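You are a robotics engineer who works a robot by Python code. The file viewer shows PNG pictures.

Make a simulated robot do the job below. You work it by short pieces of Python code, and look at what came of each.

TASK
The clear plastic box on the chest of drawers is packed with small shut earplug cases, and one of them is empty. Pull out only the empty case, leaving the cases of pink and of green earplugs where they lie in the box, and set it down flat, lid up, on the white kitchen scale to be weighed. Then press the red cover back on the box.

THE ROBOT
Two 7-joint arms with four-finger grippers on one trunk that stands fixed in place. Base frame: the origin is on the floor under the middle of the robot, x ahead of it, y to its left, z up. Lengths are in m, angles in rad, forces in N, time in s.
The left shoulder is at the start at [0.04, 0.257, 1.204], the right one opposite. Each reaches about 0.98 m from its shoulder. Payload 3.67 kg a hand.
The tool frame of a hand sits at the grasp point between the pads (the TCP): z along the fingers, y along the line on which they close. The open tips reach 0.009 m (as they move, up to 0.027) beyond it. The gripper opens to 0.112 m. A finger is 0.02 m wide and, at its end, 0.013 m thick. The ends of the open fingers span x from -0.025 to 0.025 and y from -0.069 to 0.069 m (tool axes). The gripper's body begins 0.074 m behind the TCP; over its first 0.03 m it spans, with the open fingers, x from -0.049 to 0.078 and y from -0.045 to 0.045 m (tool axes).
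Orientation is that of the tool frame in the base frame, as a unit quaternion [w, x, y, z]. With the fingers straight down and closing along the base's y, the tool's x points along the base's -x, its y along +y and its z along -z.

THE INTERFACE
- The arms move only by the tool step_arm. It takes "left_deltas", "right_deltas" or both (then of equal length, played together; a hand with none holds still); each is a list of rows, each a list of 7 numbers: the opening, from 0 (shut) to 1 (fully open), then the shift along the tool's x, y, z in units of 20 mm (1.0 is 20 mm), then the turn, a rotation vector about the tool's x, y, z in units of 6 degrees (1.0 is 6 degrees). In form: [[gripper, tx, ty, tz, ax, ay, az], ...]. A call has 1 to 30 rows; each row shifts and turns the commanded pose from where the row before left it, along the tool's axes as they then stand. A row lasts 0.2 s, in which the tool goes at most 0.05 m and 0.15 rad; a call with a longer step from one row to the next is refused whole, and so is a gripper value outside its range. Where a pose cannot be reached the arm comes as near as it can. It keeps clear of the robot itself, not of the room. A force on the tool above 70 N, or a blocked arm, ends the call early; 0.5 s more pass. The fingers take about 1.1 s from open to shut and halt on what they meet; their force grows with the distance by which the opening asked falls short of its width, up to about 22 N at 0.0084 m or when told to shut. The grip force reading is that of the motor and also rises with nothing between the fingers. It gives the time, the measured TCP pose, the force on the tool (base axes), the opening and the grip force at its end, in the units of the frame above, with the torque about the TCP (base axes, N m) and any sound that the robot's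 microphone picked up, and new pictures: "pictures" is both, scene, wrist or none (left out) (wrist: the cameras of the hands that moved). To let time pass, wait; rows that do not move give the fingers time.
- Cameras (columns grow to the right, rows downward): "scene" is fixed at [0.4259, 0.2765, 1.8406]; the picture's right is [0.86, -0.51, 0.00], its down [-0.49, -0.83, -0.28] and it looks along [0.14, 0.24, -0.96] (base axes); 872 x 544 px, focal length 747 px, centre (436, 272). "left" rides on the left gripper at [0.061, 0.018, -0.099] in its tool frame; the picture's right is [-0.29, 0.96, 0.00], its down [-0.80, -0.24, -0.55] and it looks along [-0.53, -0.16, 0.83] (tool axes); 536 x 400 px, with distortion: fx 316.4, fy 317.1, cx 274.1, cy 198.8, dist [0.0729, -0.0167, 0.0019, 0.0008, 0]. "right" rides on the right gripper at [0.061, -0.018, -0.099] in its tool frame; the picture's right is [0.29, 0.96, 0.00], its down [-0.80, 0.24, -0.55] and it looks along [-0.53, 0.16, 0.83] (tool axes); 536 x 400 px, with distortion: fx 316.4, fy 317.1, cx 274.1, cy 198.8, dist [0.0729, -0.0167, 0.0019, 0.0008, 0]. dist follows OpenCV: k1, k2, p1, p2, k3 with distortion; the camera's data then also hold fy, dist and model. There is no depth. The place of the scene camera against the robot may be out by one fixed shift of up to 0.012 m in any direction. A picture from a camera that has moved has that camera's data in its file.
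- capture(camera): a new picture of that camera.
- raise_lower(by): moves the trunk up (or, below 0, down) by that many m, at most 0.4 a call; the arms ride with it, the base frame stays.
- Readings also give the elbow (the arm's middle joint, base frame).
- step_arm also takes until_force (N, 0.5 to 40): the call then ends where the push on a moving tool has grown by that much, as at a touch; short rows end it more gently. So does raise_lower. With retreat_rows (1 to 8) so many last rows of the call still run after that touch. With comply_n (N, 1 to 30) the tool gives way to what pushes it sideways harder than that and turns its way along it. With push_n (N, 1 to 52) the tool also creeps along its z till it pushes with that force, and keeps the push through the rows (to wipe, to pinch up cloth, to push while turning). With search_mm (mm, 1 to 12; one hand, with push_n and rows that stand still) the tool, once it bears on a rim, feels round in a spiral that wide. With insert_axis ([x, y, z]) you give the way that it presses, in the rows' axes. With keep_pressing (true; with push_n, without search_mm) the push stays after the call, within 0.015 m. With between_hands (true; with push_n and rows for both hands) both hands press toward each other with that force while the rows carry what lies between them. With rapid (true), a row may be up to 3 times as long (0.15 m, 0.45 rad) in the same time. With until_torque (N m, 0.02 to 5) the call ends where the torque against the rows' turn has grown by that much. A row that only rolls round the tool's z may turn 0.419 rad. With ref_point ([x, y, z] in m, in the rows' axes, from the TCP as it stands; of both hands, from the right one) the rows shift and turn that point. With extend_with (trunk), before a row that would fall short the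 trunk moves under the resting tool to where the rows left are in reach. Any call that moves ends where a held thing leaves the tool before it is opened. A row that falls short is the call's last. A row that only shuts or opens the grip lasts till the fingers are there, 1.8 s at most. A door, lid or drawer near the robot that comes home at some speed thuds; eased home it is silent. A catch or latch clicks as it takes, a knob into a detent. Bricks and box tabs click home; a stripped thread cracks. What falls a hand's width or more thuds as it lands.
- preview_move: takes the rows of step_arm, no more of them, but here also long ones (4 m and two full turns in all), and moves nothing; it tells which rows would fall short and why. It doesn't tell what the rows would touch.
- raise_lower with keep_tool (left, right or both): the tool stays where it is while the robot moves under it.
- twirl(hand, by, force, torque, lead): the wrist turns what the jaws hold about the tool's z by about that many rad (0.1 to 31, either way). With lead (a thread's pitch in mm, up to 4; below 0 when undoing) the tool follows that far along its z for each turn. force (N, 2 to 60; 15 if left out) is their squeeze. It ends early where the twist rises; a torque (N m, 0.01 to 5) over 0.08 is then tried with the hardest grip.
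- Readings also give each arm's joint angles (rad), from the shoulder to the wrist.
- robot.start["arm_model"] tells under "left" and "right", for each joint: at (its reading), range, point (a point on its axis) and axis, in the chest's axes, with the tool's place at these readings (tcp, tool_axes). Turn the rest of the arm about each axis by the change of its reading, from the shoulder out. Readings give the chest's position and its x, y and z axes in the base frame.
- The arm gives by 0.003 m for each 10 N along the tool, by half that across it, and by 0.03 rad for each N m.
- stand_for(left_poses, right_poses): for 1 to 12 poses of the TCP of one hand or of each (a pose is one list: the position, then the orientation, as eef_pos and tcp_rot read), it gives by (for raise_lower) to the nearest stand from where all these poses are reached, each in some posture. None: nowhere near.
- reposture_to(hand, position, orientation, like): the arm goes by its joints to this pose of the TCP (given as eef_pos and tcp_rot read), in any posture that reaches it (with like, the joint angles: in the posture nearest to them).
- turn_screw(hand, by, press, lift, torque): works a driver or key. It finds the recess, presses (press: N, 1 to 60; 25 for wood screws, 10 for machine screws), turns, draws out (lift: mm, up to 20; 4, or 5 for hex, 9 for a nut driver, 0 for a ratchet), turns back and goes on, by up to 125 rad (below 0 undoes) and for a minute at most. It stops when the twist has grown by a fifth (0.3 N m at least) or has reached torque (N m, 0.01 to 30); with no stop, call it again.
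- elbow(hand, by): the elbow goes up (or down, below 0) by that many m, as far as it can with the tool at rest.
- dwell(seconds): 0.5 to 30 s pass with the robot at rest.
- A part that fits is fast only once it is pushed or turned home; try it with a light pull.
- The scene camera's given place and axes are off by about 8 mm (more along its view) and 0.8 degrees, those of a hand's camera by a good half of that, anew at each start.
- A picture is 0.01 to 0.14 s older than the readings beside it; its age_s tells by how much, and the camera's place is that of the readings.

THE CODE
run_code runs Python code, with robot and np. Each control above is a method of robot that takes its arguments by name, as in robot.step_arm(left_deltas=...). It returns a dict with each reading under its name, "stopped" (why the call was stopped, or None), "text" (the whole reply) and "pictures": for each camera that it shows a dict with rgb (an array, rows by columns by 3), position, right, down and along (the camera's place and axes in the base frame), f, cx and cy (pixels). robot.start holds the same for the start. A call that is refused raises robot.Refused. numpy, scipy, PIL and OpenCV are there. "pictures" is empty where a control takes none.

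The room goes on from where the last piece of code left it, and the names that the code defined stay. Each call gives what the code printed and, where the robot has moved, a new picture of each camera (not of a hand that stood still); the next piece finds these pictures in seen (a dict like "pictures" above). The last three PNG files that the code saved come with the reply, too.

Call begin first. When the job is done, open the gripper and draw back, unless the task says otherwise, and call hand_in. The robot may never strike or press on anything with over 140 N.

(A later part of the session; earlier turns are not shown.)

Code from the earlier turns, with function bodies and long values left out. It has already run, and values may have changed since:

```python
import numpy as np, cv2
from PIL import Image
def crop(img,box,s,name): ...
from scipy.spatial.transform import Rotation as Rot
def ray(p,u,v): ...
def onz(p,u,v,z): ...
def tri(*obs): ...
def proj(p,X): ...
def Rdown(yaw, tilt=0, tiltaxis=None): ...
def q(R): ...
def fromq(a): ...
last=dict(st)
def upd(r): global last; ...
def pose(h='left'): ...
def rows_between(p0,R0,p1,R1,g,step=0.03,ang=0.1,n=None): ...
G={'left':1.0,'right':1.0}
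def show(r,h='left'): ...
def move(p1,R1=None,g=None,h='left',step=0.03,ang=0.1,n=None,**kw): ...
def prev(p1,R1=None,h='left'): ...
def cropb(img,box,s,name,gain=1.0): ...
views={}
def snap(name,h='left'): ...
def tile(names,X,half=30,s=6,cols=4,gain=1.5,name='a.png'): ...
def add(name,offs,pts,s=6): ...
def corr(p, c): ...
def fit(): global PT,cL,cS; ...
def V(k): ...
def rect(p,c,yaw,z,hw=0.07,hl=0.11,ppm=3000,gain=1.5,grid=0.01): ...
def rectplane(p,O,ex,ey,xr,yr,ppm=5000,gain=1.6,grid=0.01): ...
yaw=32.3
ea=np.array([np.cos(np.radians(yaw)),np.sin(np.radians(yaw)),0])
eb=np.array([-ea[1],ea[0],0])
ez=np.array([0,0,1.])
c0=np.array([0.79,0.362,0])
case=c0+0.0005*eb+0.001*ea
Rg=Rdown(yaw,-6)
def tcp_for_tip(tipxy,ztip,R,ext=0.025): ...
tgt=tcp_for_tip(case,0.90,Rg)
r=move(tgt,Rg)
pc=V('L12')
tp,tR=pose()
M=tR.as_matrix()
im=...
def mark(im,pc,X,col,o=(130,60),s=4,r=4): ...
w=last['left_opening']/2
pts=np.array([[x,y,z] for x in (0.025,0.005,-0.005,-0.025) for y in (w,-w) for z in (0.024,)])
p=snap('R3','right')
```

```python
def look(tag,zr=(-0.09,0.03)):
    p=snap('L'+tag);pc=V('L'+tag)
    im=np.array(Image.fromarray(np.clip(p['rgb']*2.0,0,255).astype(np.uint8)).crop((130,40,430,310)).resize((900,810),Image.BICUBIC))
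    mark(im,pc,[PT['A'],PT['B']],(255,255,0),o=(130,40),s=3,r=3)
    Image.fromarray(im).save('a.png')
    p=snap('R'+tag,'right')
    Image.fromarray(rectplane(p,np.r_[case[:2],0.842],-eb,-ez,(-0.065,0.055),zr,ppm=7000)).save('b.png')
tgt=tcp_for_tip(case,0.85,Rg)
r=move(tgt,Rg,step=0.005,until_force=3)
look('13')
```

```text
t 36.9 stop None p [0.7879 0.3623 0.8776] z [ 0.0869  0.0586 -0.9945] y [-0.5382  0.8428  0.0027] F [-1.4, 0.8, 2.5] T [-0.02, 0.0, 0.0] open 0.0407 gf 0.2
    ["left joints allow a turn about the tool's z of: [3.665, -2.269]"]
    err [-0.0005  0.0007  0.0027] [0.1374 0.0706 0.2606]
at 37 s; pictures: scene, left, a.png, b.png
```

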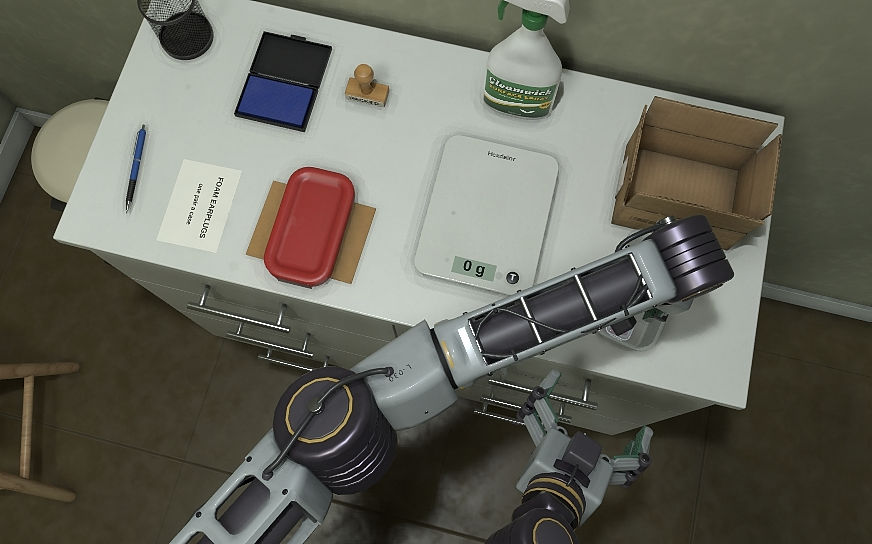

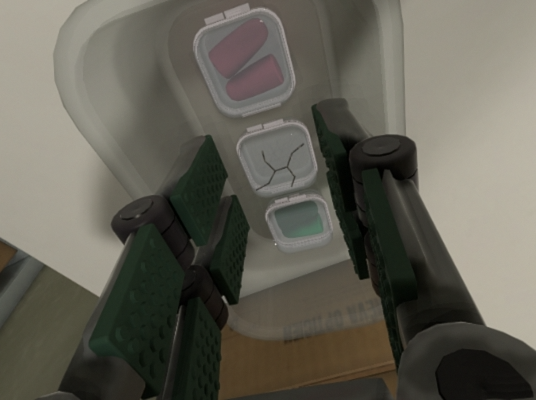

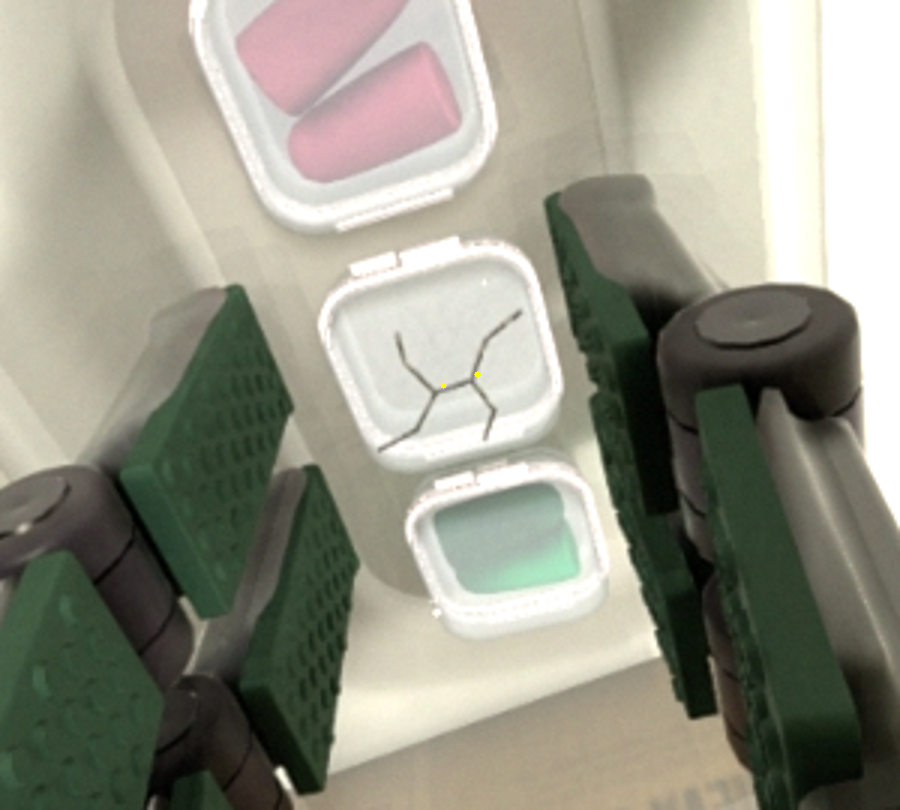

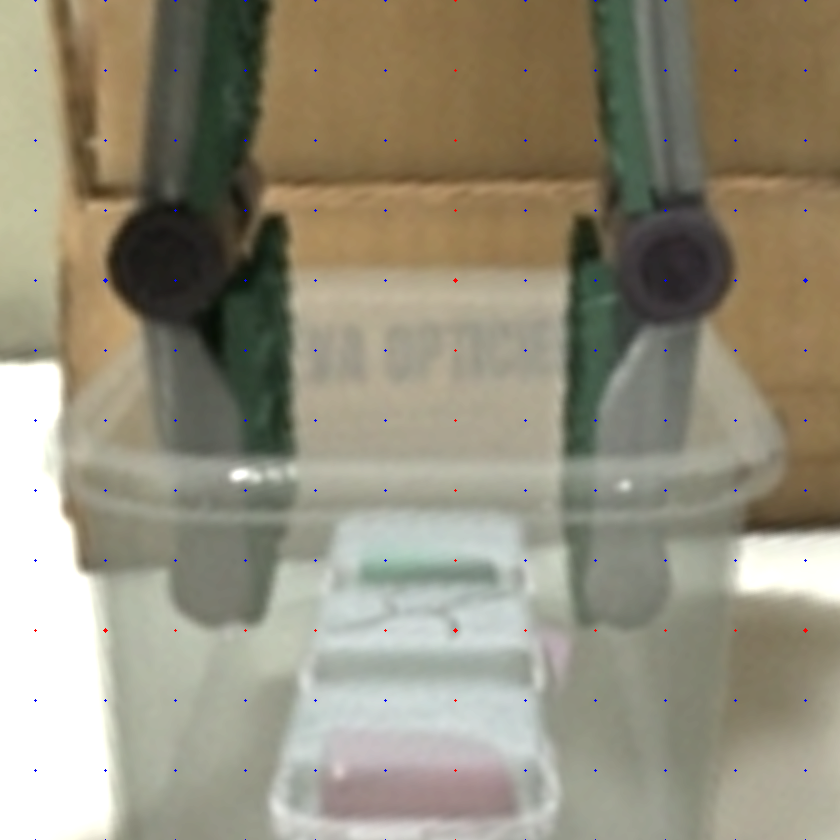

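```python
r=upd(robot.dwell(seconds=1.5));show(r)
print(r['text'])
```

```text
t 38.4 stop None p [0.788  0.3623 0.8773] z [ 0.0869  0.0586 -0.9945] y [-0.5382  0.8428  0.0027] F [-0.3, 0.3, 1.5] T [-0.04, 0.04, 0.01] open 0.0413 gf 0.0
clock: 38.4
left_eef_pos: [0.788, 0.3623, 0.8773]
left_tcp_rot: [0.05, -0.28, 0.959, 0.016]
left_wrist_force: [-0.3, 0.3, 1.5]
left_mean force: [-0.58, 0.83, 2.24]
left_torque: [-0.04, 0.04, 0.01]
left_opening: 0.0413
left_grip_force: 0.0
left_joint angles: [1.384, 0.454, -1.065, 0.695, 1.061, -1.62, 0.73]
left_elbow: [0.3652, 0.3849, 1.0631]
right_eef_pos: [0.6318, 0.2632, 0.9245]
right_tcp_rot: [0.428, -0.203, 0.875, 0.1]
right_wrist_force: [-0.2, -0.5, 0.0]
right_mean force: [0.12, 0.07, 0.08]
right_torque: [0.0, 0.01, 0.01]
right_opening: 0.1121
right_grip_force: 0.0
right_joint angles: [1.639, -0.058, -1.745, 1.403, -2.37, 1.012, -1.808]
right_elbow: [0.3891, -0.2034, 1.1276]
trunk travel left (down, up): [-0.23, 0.284]
chest position: [0.0065, 0.0029, 1.1083]
chest axes: [[1.0, 0.0, -0.0055], [0.0, 1.0, -0.0019], [0.0055, 0.0019, 1.0]]
at 38 s; pictures: scene
```

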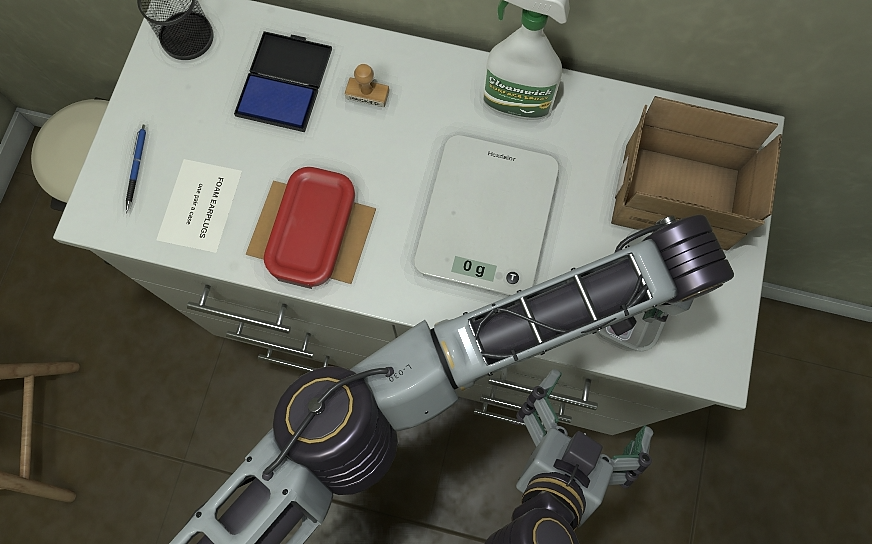

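```python
def mf(t=0.8,h='left'):
    r=upd(robot.dwell(seconds=t));f=np.array(r[h+'_mean force']);p,R=pose(h)
    print('  meanF a,b,z',np.array([f@ea,f@eb,f[2]]),'tcp a,b,z',np.array([(p-c0)@ea,(p-c0)@eb,p[2]]),'open',r[h+'_opening'],'gf',r[h+'_grip_force'],'T',r[h+'_torque'])
    return f
G['left']=0.0372/0.112
r=upd(robot.step_arm(left_deltas=[[G['left'],0,0,0,0,0,0]]*3));mf()
Rg=Rdown(yaw,-4)
case2=case-0.0003*eb
tgt=tcp_for_tip(case2,0.850,Rg,0.027)
r=move(tgt,Rg,n=3);mf()
look('14')
```

```text
meanF a,b,z [-0.1758  0.0401 -0.27  ] tcp a,b,z [-0.0017  0.0003  0.875 ] open 0.0372 gf 0.1 T [-0.01, 0.01, -0.01]
t 41.1 stop None p [0.7876 0.3616 0.878 ] z [ 0.0604  0.0361 -0.9975] y [-0.5311  0.8473 -0.0015] F [0.1, 0.5, 0.4] T [0.02, 0.0, -0.01] open 0.0372 gf 0.0
    ["left joints allow a turn about the tool's z of: [3.665, -2.269]"]
    err [-0.0015 -0.0001  0.0011] [-0.0551 -0.0727 -0.2231]
  meanF a,b,z [-0.0881 -0.0271  0.24  ] tcp a,b,z [-0.0022  0.0007  0.8781] open 0.0372 gf 0.0 T [0.0, -0.01, 0.01]
at 42 s; pictures: scene, left, a.png, b.png
```

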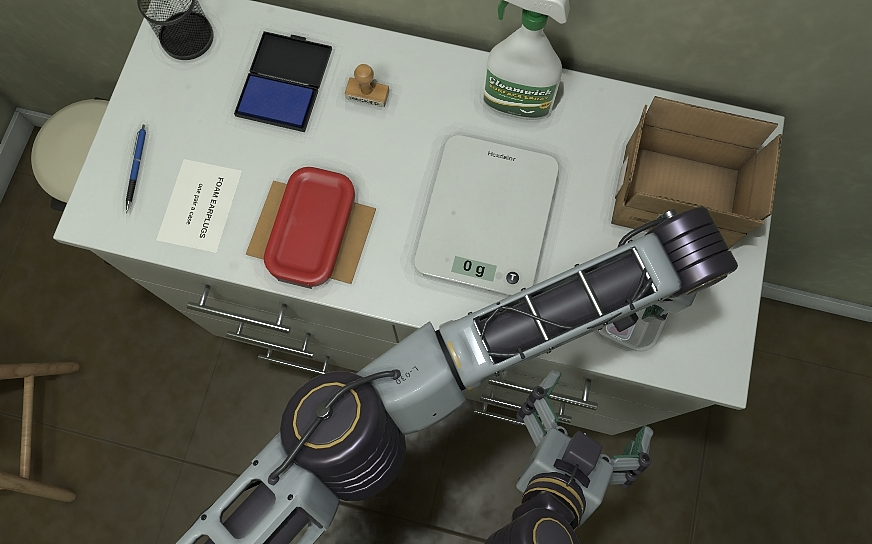

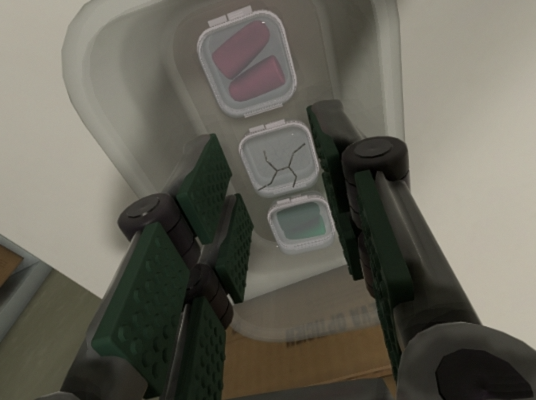

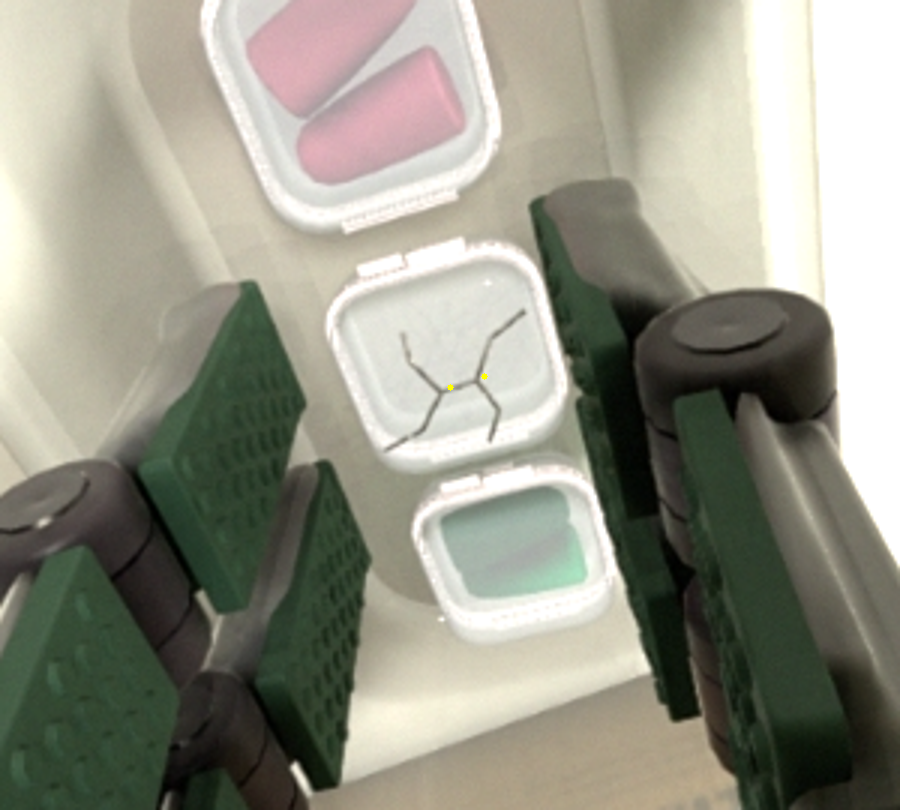

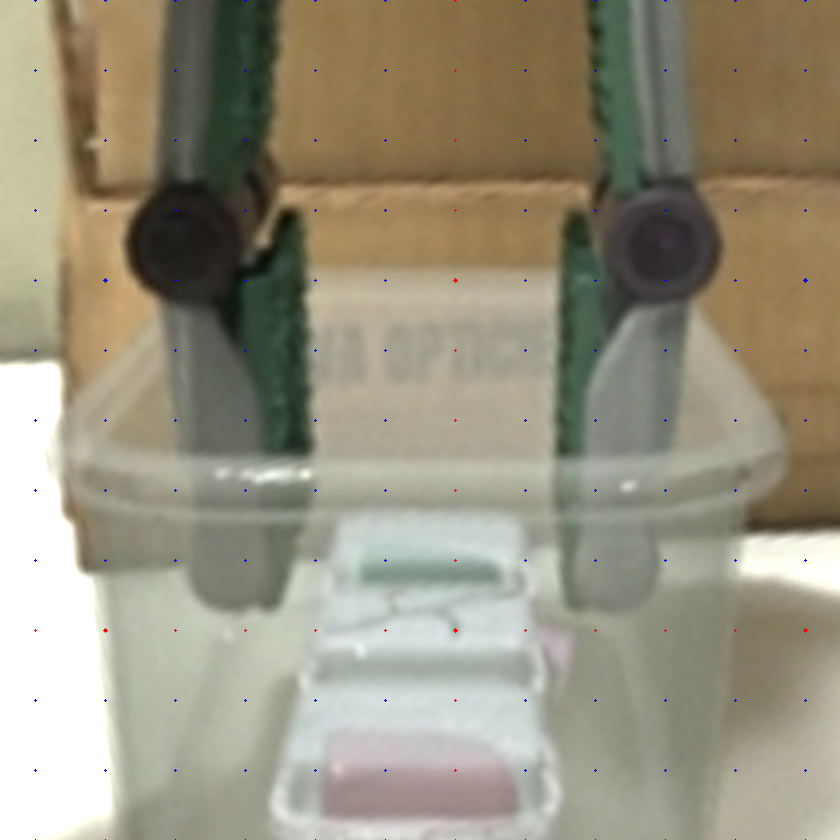

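```python
def rel(d,g=None,n=1,h='left',rv=(0,0,0),**kw):
    p,R=pose(h)
    if g is not None: G[h]=g
    rows=rows_between(p,R,p+np.array(d),Rot.from_rotvec(np.radians(rv))*R,G[h],n=n)
    r=upd(robot.step_arm(**{h+'_deltas':rows},**kw))
    if r['stopped']: print('stopped',r['stopped'])
    return r
rel(0.0012*ea-0.003*ez);f=mf()
for i in range(7):
    if f[2]>1.0 or pose()[0][2]<0.8615: break
    rel(-0.002*ez,until_force=3);f=mf()
look('15')
```

```text
meanF a,b,z [ 0.1304  0.0004 -0.09  ] tcp a,b,z [0.0004 0.0013 0.8739] open 0.0372 gf 0.0 T [0.0, 0.01, 0.03]
  meanF a,b,z [ 0.052  -0.1985  0.23  ] tcp a,b,z [0.0002 0.0008 0.8729] open 0.0372 gf 0.1 T [0.0, 0.01, -0.02]
  meanF a,b,z [-0.1416 -0.1116 -0.03  ] tcp a,b,z [0.0008 0.0011 0.8699] open 0.0372 gf 0.0 T [-0.02, 0.01, -0.01]
  meanF a,b,z [-0.0241 -0.1504 -0.27  ] tcp a,b,z [0.0014 0.0013 0.8689] open 0.0372 gf 0.0 T [-0.02, -0.01, -0.01]
  meanF a,b,z [-0.1913  0.1091  0.01  ] tcp a,b,z [0.0021 0.002  0.8647] open 0.0372 gf 0.1 T [-0.03, 0.01, -0.03]
  meanF a,b,z [-0.0823  0.0757 -0.06  ] tcp a,b,z [0.     0.0014 0.8643] open 0.0372 gf 0.0 T [-0.03, 0.0, -0.01]
  meanF a,b,z [ 0.0056 -0.3467 -0.03  ] tcp a,b,z [0.0002 0.0016 0.862 ] open 0.0372 gf 0.1 T [0.03, 0.0, -0.03]
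  meanF a,b,z [-0.1514 -0.1646  0.19  ] tcp a,b,z [0.0016 0.0021 0.8606] open 0.0373 gf 0.1 T [0.01, 0.0, 0.01]
at 53 s; pictures: scene, left, a.png, b.png
```

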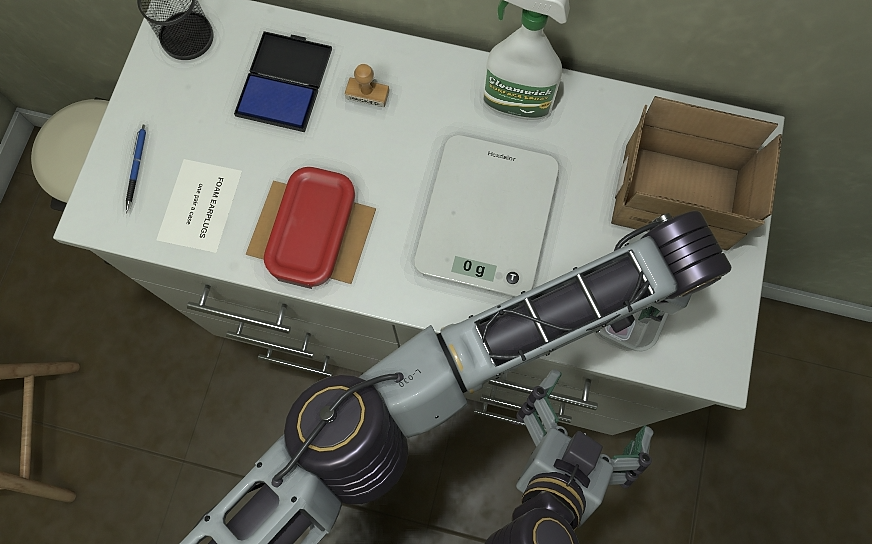

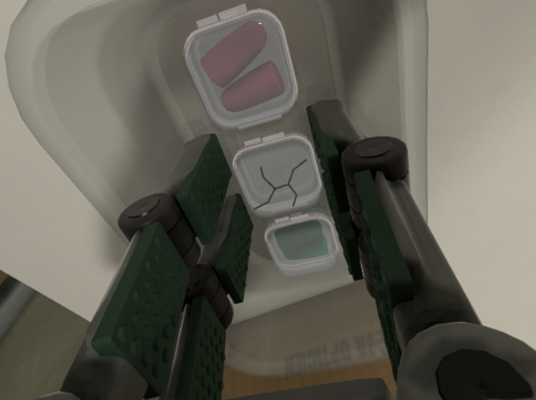

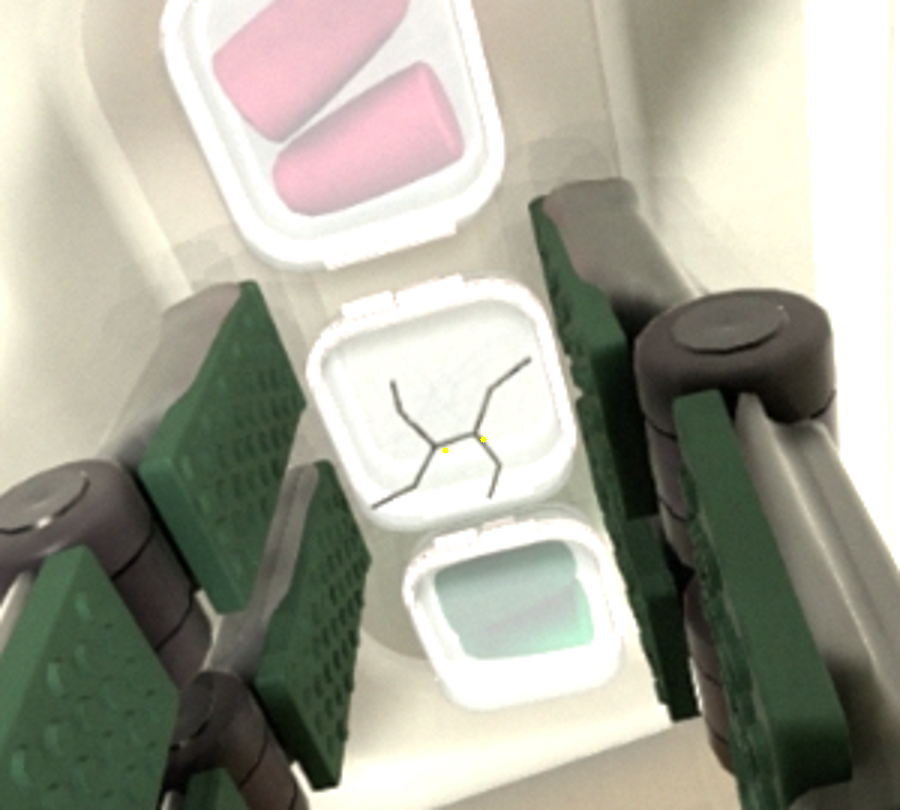

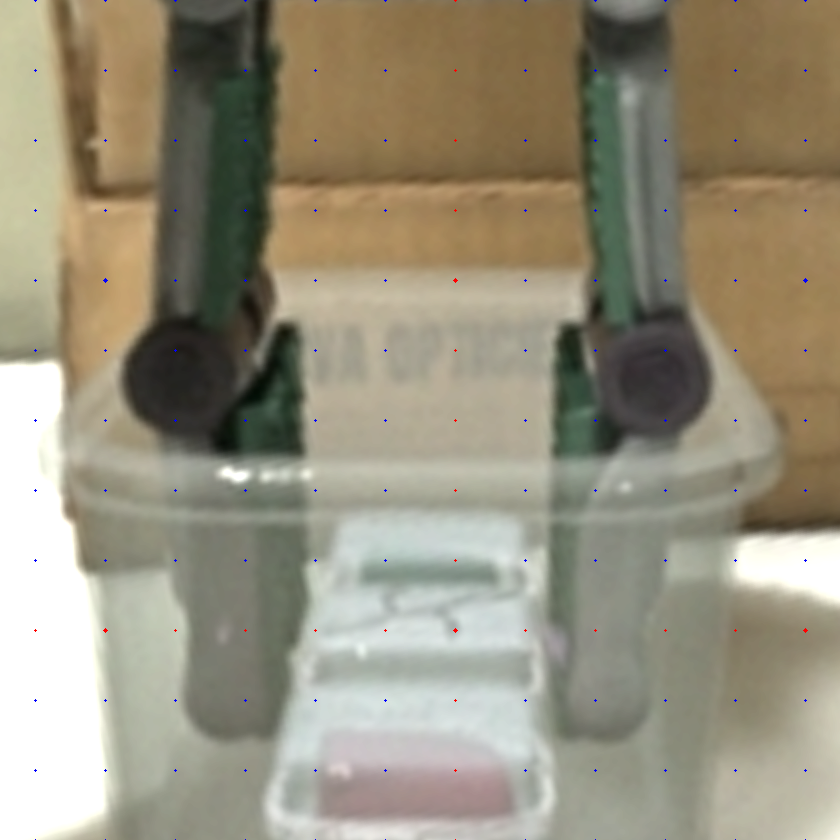

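```python
rel(-0.002*ea-0.0005*eb-0.0015*ez,until_force=3);f=mf()
rel([0,0,0],g=0.029/0.112,n=4);f=mf()
look('16')
```

```text
meanF a,b,z [-0.1321  0.0717 -0.31  ] tcp a,b,z [-0.0009  0.0008  0.8588] open 0.0368 gf 0.1 T [0.01, -0.01, 0.04]
  meanF a,b,z [-0.1468  0.1046  0.18  ] tcp a,b,z [-0.001   0.001   0.8588] open 0.0353 gf 13.9 T [0.02, 0.0, 0.0]
at 57 s; pictures: scene, a.png, b.png
```

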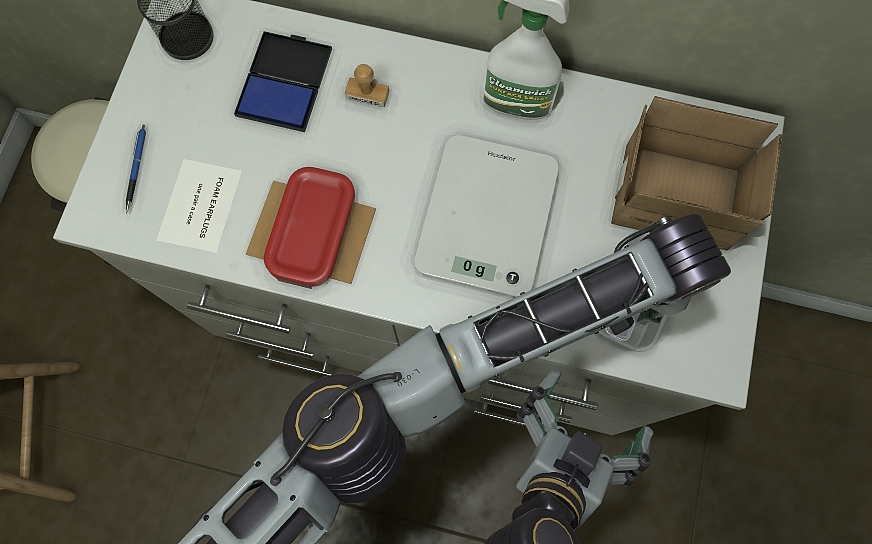

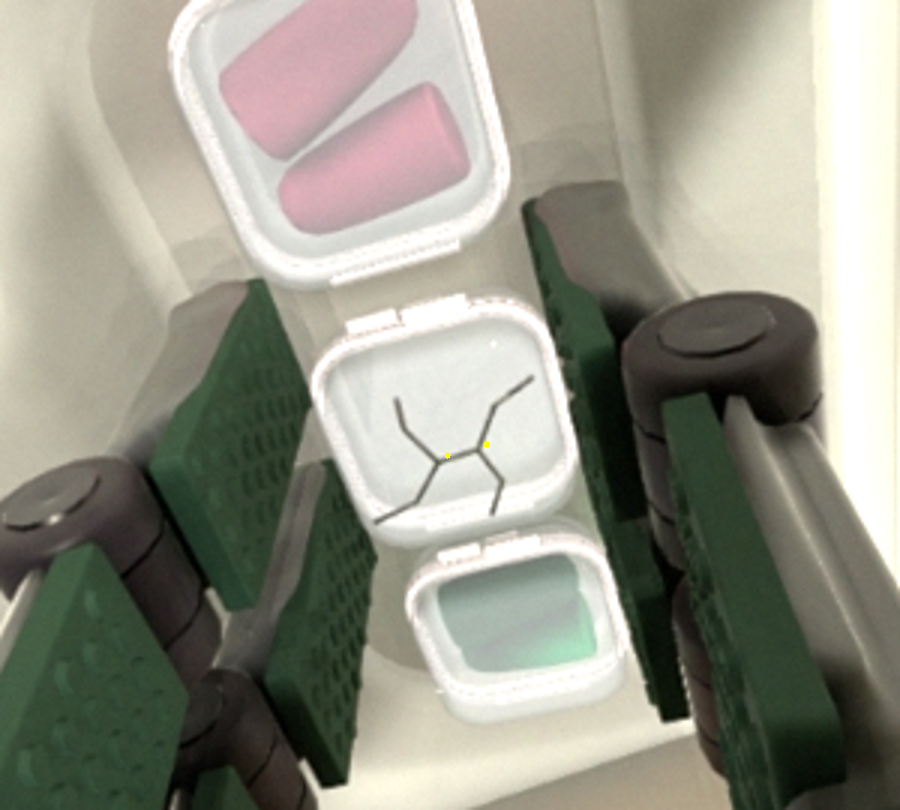

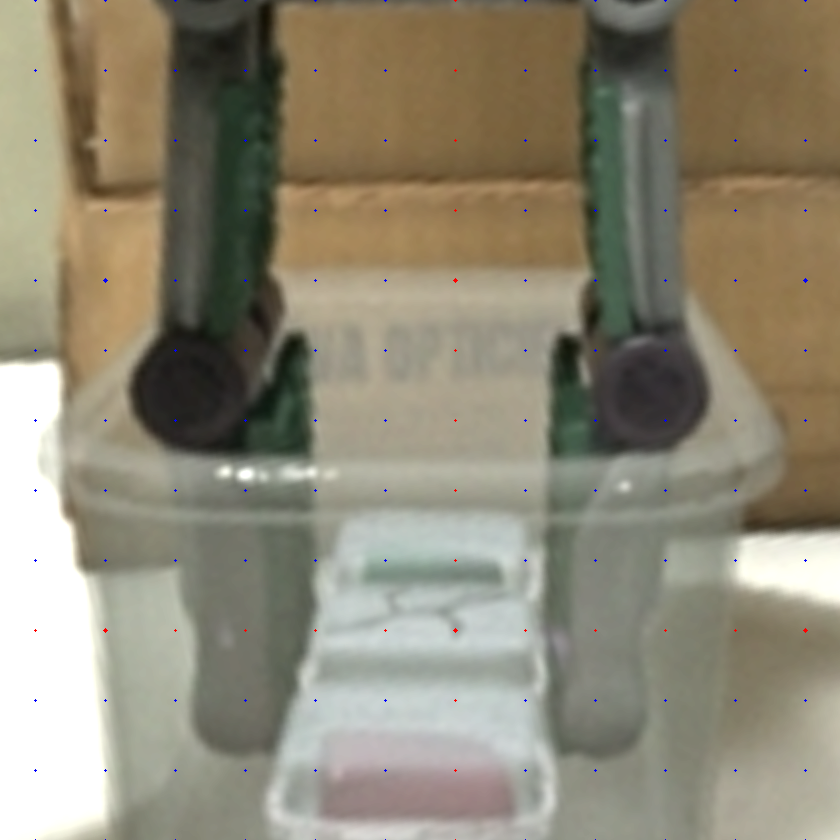

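```python
gp,gR=pose()
rel(0.012*ez,n=4);f=mf()
look('17')
```

```text
meanF a,b,z [0.1563 0.3034 0.11  ] tcp a,b,z [-0.0017  0.0009  0.8714] open 0.0353 gf 12.9 T [-0.02, 0.01, -0.03]
at 59 s; pictures: scene, left, a.png, b.png
```

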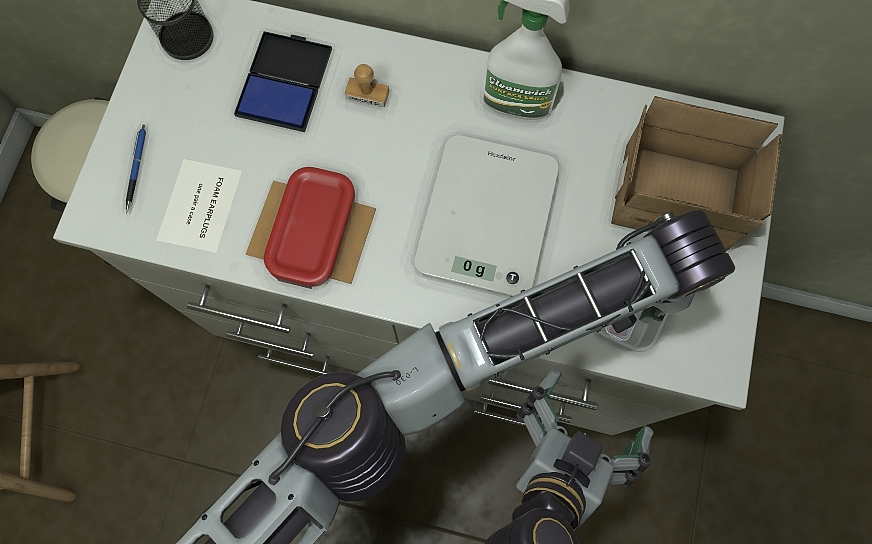

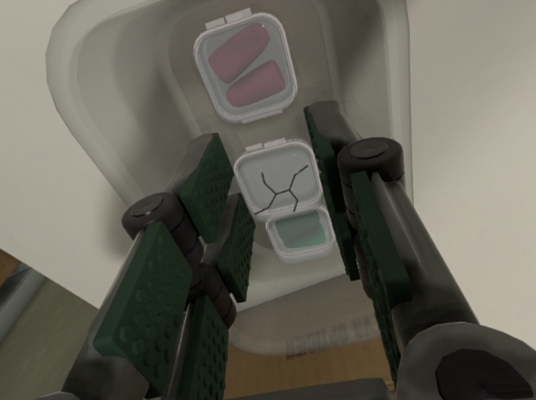

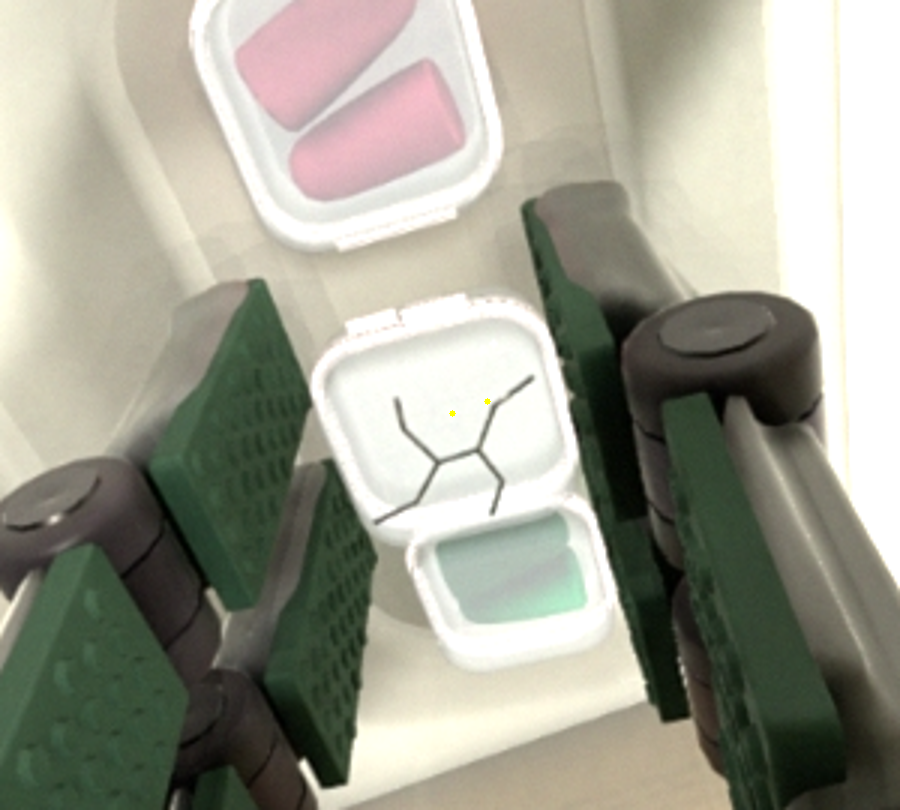

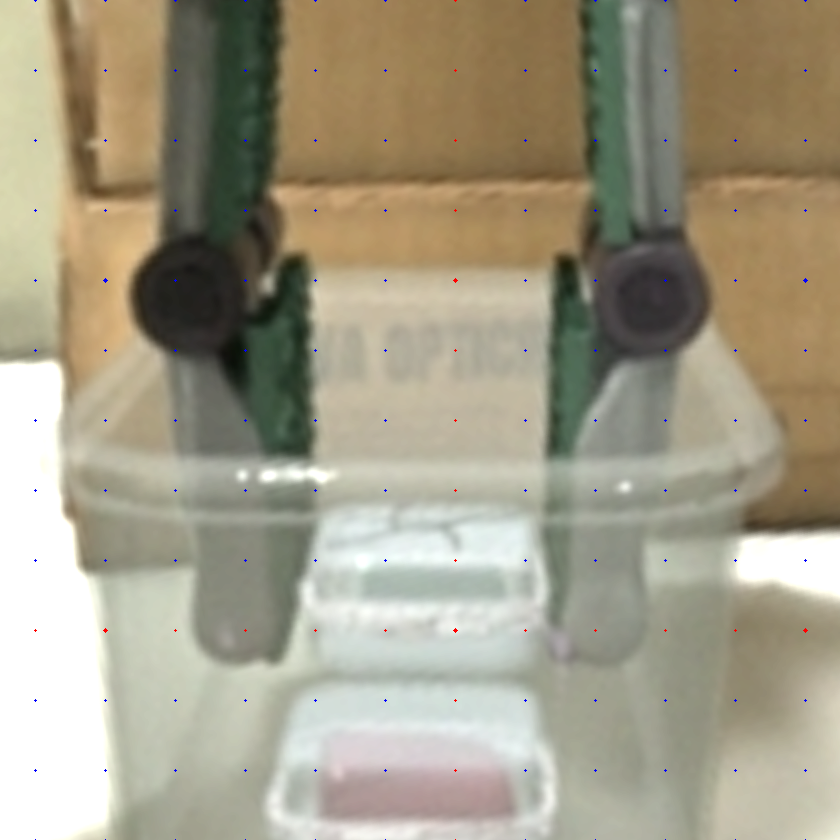

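```python
rel(0.085*ez,n=10);f=mf(0.5)
Sc=V('S0')
for uv in [(445,133),(560,155),(532,298),(412,272),(487,214),(473,267),(513,278)]: print(uv,onz(Sc,*uv,0.84))
sc=onz(Sc,489,205,0.84)
r=move([sc[0],sc[1],0.95],gR,step=0.02)
```

```text
meanF a,b,z [-0.1151  0.2857 -0.12  ] tcp a,b,z [-0.0014  0.0009  0.9552] open 0.0353 gf 13.7 T [-0.02, 0.01, 0.0]
(445, 133) [0.699  0.7081 0.84  ]
(560, 155) [0.8236 0.591  0.84  ]
(532, 298) [0.6708 0.4323 0.84  ]
(412, 272) [0.5489 0.5498 0.84  ]
(487, 214) [0.6838 0.5686 0.84  ]
(473, 267) [0.6251 0.5121 0.84  ]
(513, 278) [0.664  0.4699 0.84  ]
t 64.6 stop None p [0.6944 0.5774 0.9524] z [ 0.0617  0.0386 -0.9973] y [-0.5327  0.8463 -0.0002] F [-0.1, 1.6, -0.5] T [0.03, 0.01, -0.02] open 0.0353 gf 13.1
    ["left joints allow a turn about the tool's z of: [3.491, -2.618]"]
    err [ 0.0008 -0.0013  0.0024] [0. 0. 0.]
at 65 s; pictures: scene, left
```

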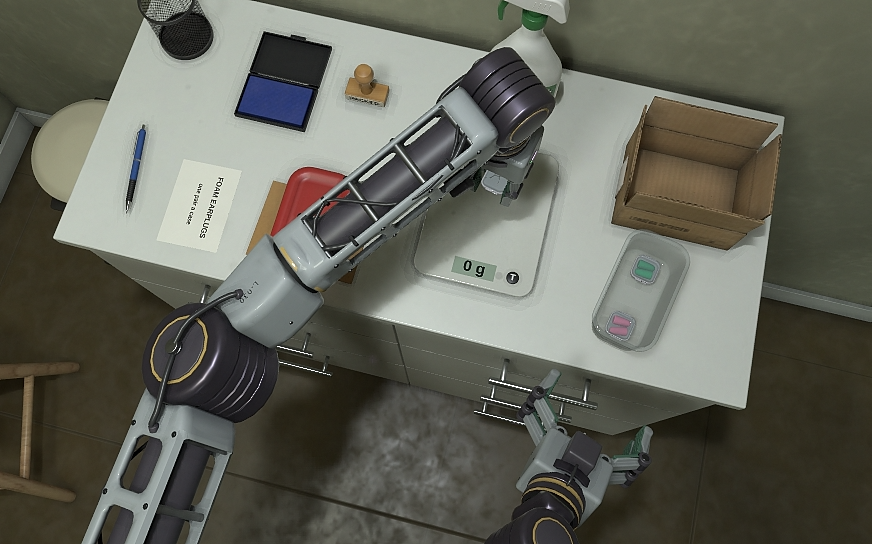

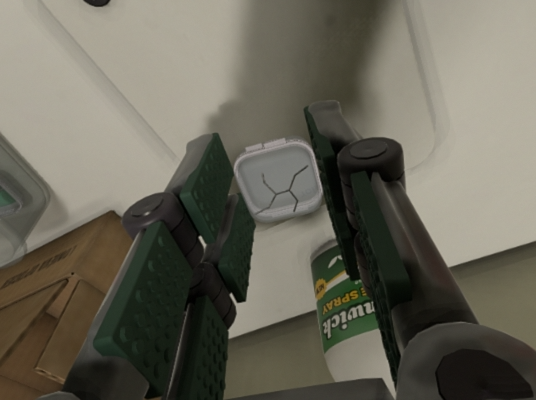

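```python
r=move([0.686,0.571,0.888],gR,step=0.01,until_force=4)
f=mf(0.5)
for i in range(14):
    rel(-0.0015*ez,until_force=2);f=mf(0.5)
    if f[2]>0.8: break
```

```text
t 67.6 stop None p [0.6839 0.5717 0.885 ] z [ 0.0617  0.0386 -0.9973] y [-0.5327  0.8463 -0.0002] F [0.5, -0.1, 0.3] T [-0.03, 0.03, 0.01] open 0.0353 gf 13.4
    ["left joints allow a turn about the tool's z of: [3.491, -2.443]"]
    err [-0.0021  0.0007 -0.003 ] [0. 0. 0.]
  meanF a,b,z [-0.0819 -0.0547 -0.2   ] tcp a,b,z [0.0223 0.2339 0.8851] open 0.0353 gf 13.1 T [-0.02, -0.02, 0.03]
  meanF a,b,z [-0.1513  0.0601 -0.13  ] tcp a,b,z [0.0243 0.2342 0.8842] open 0.0353 gf 13.5 T [0.01, -0.01, 0.01]
  meanF a,b,z [0.4647 0.2859 0.04  ] tcp a,b,z [0.0225 0.2343 0.8823] open 0.0353 gf 13.3 T [-0.01, 0.01, 0.02]
  meanF a,b,z [ 0.1083 -0.5772 -0.04  ] tcp a,b,z [0.023  0.2336 0.8821] open 0.0353 gf 13.5 T [0.04, 0.03, -0.01]
  meanF a,b,z [-0.1065 -0.2994 -0.05  ] tcp a,b,z [0.0227 0.235  0.8812] open 0.0353 gf 12.9 T [0.01, 0.0, -0.02]
  meanF a,b,z [-0.1305 -0.2251  0.19  ] tcp a,b,z [0.023  0.2347 0.8797] open 0.0353 gf 13.4 T [0.0, -0.04, 0.01]
  meanF a,b,z [-0.3833 -0.3256  0.14  ] tcp a,b,z [0.0228 0.2335 0.8786] open 0.0353 gf 13.5 T [-0.02, 0.0, 0.0]
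  meanF a,b,z [-0.1731 -0.068  -0.1   ] tcp a,b,z [0.0226 0.2344 0.8748] open 0.0353 gf 12.3 T [0.03, -0.02, 0.03]
  meanF a,b,z [ 0.2087 -0.0255  0.48  ] tcp a,b,z [0.0241 0.2348 0.8755] open 0.0353 gf 13.1 T [0.01, -0.02, -0.01]
  meanF a,b,z [ 0.5407  0.0131 -0.2   ] tcp a,b,z [0.0232 0.2322 0.8743] open 0.0353 gf 12.9 T [0.01, -0.01, 0.0]
  meanF a,b,z [0.0081 0.125  0.51  ] tcp a,b,z [0.024  0.2335 0.8728] open 0.0353 gf 13.4 T [-0.01, -0.01, 0.01]
stopped stopped in row 1 (left hand): the force on the tool changed by as much as was asked; the commanded pose now lies on the row's line, as far along as the tool got
  meanF a,b,z [-0.1943  0.3476  0.8   ] tcp a,b,z [0.0234 0.2334 0.8728] open 0.0353 gf 13.2 T [-0.05, 0.01, 0.01]
  meanF a,b,z [ 0.2287 -0.0499  3.55  ] tcp a,b,z [0.0237 0.2333 0.8727] open 0.0353 gf 13.1 T [-0.03, -0.03, -0.01]
at 82 s; pictures: scene, left
```

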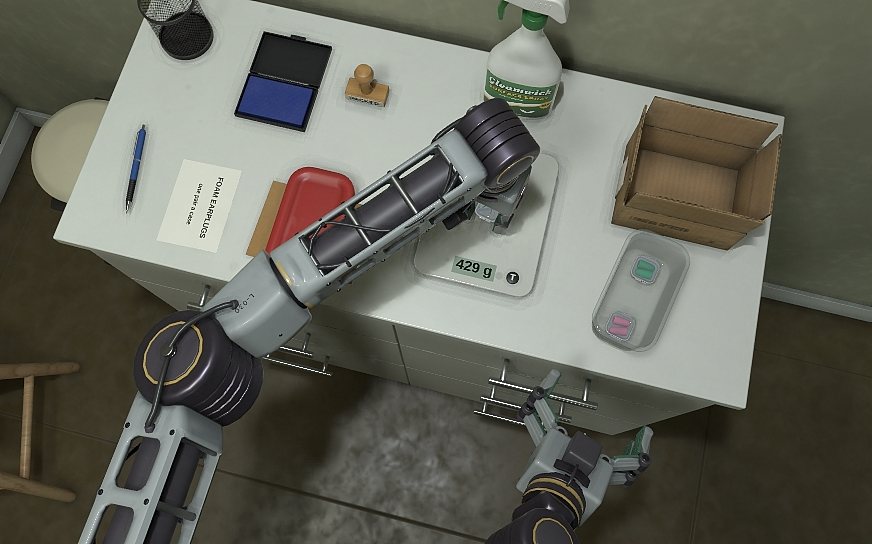

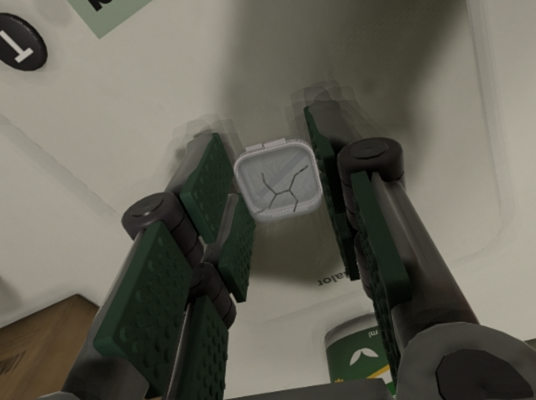

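```python
rel(0.0012*ez);f=mf(0.5)
rel([0,0,0],g=0.055/0.112,n=4);f=mf(0.5)
rel(0.10*ez,n=8)
p=snap('L18')
# over the cover, to look at it
cov=onz(Sc,310,226,0.835);print(cov)
r=move([cov[0]-0.02,cov[1]-0.02,0.98],Rdown(42,0),g=1.0)
p=snap('L19')
Image.fromarray(views['L18']['rgb']).save('a.png')
```

```text
meanF a,b,z [0.3467 0.0056 0.88  ] tcp a,b,z [0.0233 0.2336 0.8728] open 0.0353 gf 13.6 T [0.0, 0.0, 0.01]
  meanF a,b,z [-0.3248  0.1225  0.03  ] tcp a,b,z [0.0238 0.2334 0.8725] open 0.0548 gf 0.1 T [0.05, -0.01, 0.02]
[0.4602 0.6852 0.835 ]
t 90.1 stop None p [0.4402 0.6666 0.9805] z [ 0.0045 -0.0004 -1.    ] y [-0.667   0.7451 -0.0033] F [0.3, -0.6, 0.2] T [0.0, 0.0, -0.01] open 0.1115 gf 0.1
    ["left joints allow a turn about the tool's z of: [3.665, -2.269]"]
    err [-0.      0.0014  0.0005] [-0.0249 -0.2551 -0.1636]
at 90 s; pictures: scene, left, a.png
```

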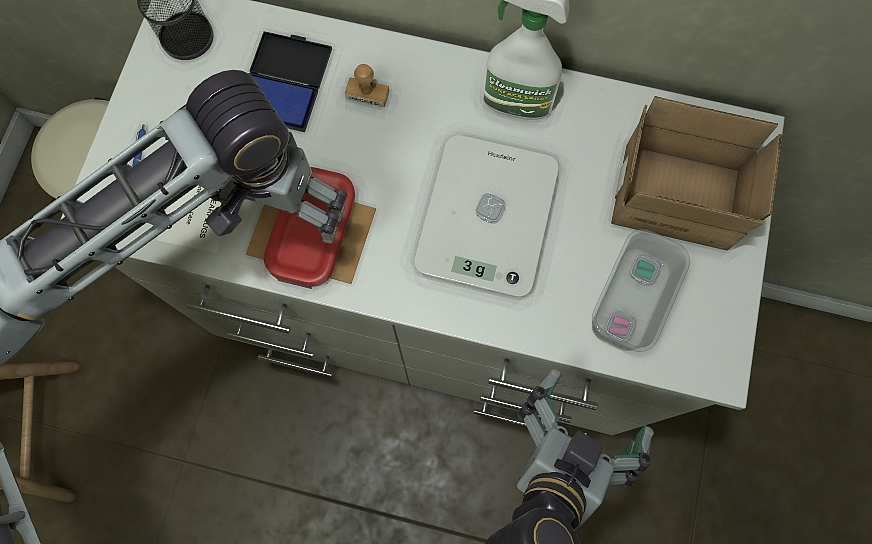

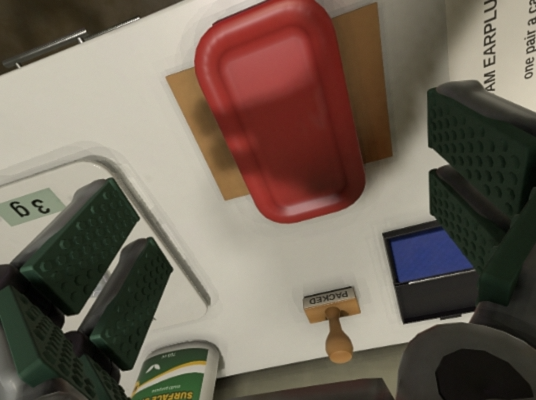

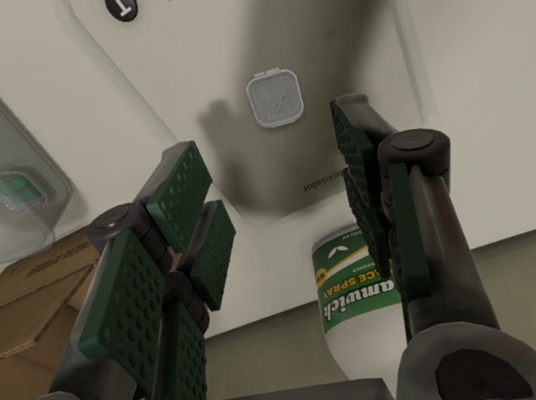

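```python
S2=seen['scene'];views['S2']=S2
yc=42
ca=np.array([np.cos(np.radians(yc)),np.sin(np.radians(yc)),0]);cb=np.array([-ca[1],ca[0],0])
cv=np.array([cov[0],cov[1],0])
r=move(cv-0.05*ca-0.018*cb+0.96*ez,Rdown(yc,0));snap('L20')
r=move(cv+0.96*ez,Rdown(-10,0));snap('L21')
r=move(cv+0.96*ez,Rdown(110,0));snap('L22')
prev(cv-0.13*ca+0.90*ez,Rdown(yc,-45))
im=np.hstack([views[k]['rgb'] for k in ('L20','L21','L22')]);Image.fromarray(np.clip(im*1.3,0,255).astype(np.uint8)).save('a.png')
print(last['left_joint angles'],last['left_elbow'])
```

```text
t 91.1 stop None p [0.4342 0.6378 0.9593] z [-0.0033  0.003  -1.    ] y [-0.6684  0.7438  0.0044] F [0.2, -0.7, 0.5] T [-0.01, 0.01, -0.01] open 0.1115 gf 0.1
    ["left joints allow a turn about the tool's z of: [3.665, -2.269]"]
    err [-0.0009 -0.0005 -0.0007] [ 0.1728  0.1891 -0.0566]
t 93.6 stop None p [0.4587 0.6855 0.9604] z [ 0.0042  0.0017 -1.    ] y [0.1694 0.9855 0.0023] F [-1.0, 0.0, -0.4] T [-0.01, -0.02, 0.0] open 0.1115 gf 0.2
    ["left joints allow a turn about the tool's z of: [2.618, -3.142]"]
    err [-0.0015  0.0003  0.0004] [ 0.0942 -0.2384  0.2442]
t 98.3 stop None p [0.4626 0.6846 0.9602] z [-0.0023 -0.0033 -1.    ] y [-0.939  -0.3438  0.0033] F [0.5, 0.1, 0.4] T [-0.01, 0.01, 0.01] open 0.1115 gf 0.0
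    ["left joints allow a turn about the tool's z of: [4.712, -1.047]"]
    err [ 0.0024 -0.0006  0.0002] [-0.1877  0.1314  0.1098]
11 every row is in reach
[0.899, 1.569, -0.7, 1.466, 1.548, -1.766, 1.815] [0.0738, 0.6041, 1.1092]
at 98 s; pictures: scene, left, a.png
```

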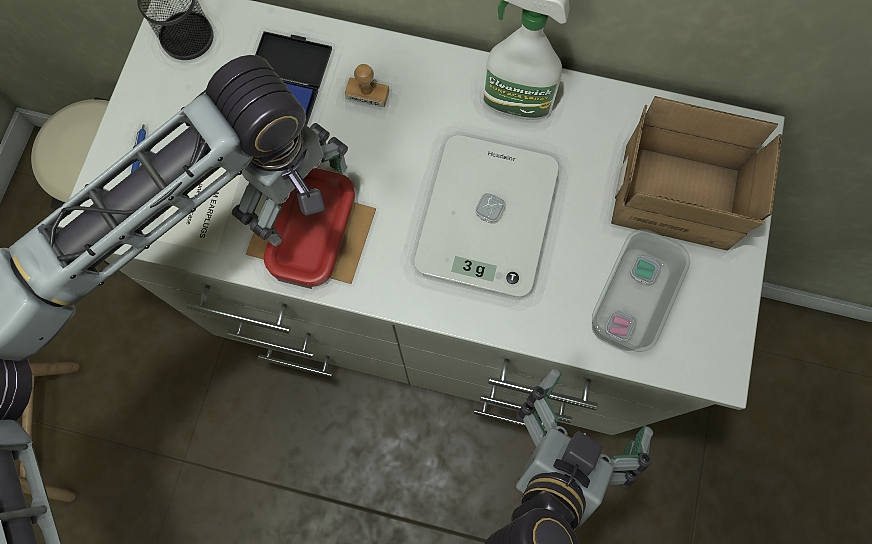

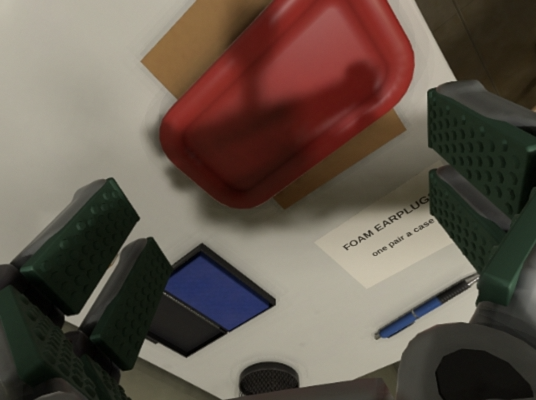

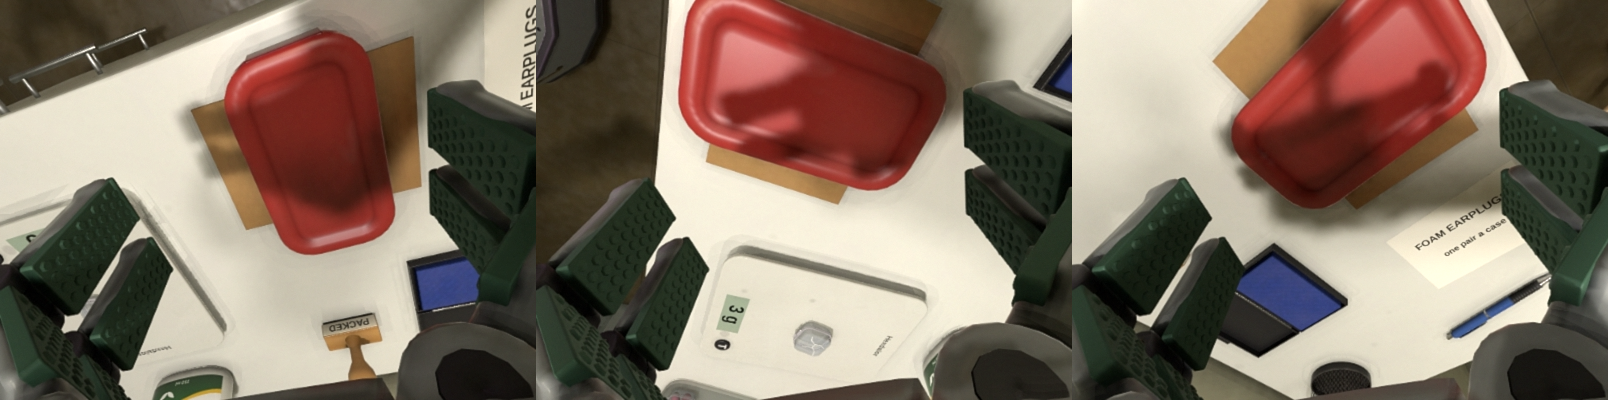

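```python
r=move(cv-0.05*ca+0.97*ez,Rdown(yc,0))
r=move(cv-0.13*ca+0.885*ez,Rdown(yc+5,-45),until_force=5)
print(last['left_joint angles'],last['left_elbow'])
p=snap('L23')
Image.fromarray(np.clip(p['rgb'][::-1,::-1]*1.5,0,255).astype(np.uint8)).resize((1608,1200),Image.BICUBIC).save('a.png')
```

```text
t 101.0 stop None p [0.4221 0.6533 0.9683] z [ 0.  0. -1.] y [-0.667   0.7451  0.    ] F [-0.4, -0.4, -0.2] T [0.01, 0.02, 0.01] open 0.1115 gf 0.1
    ["left joints allow a turn about the tool's z of: [3.665, -2.269]"]
    err [-0.001   0.0016 -0.0017] [ 0.      0.     -0.1636]
t 106.1 stop None p [0.3649 0.5973 0.8838] z [ 0.4837  0.5154 -0.7074] y [-0.7291  0.6844  0.0002] F [0.1, -0.4, -0.2] T [-0.02, -0.02, 0.03] open 0.1115 gf 0.1
    ["left joints allow a turn about the tool's z of: [5.411, -2.269]"]
    err [ 0.0013 -0.0009 -0.0012] [-0.0123  0.0239 -0.192 ]
[0.986, 2.182, -1.358, 2.459, 0.672, -0.969, 1.595] [-0.1033, 0.5647, 1.2104]
at 106 s; pictures: scene, left, a.png
```

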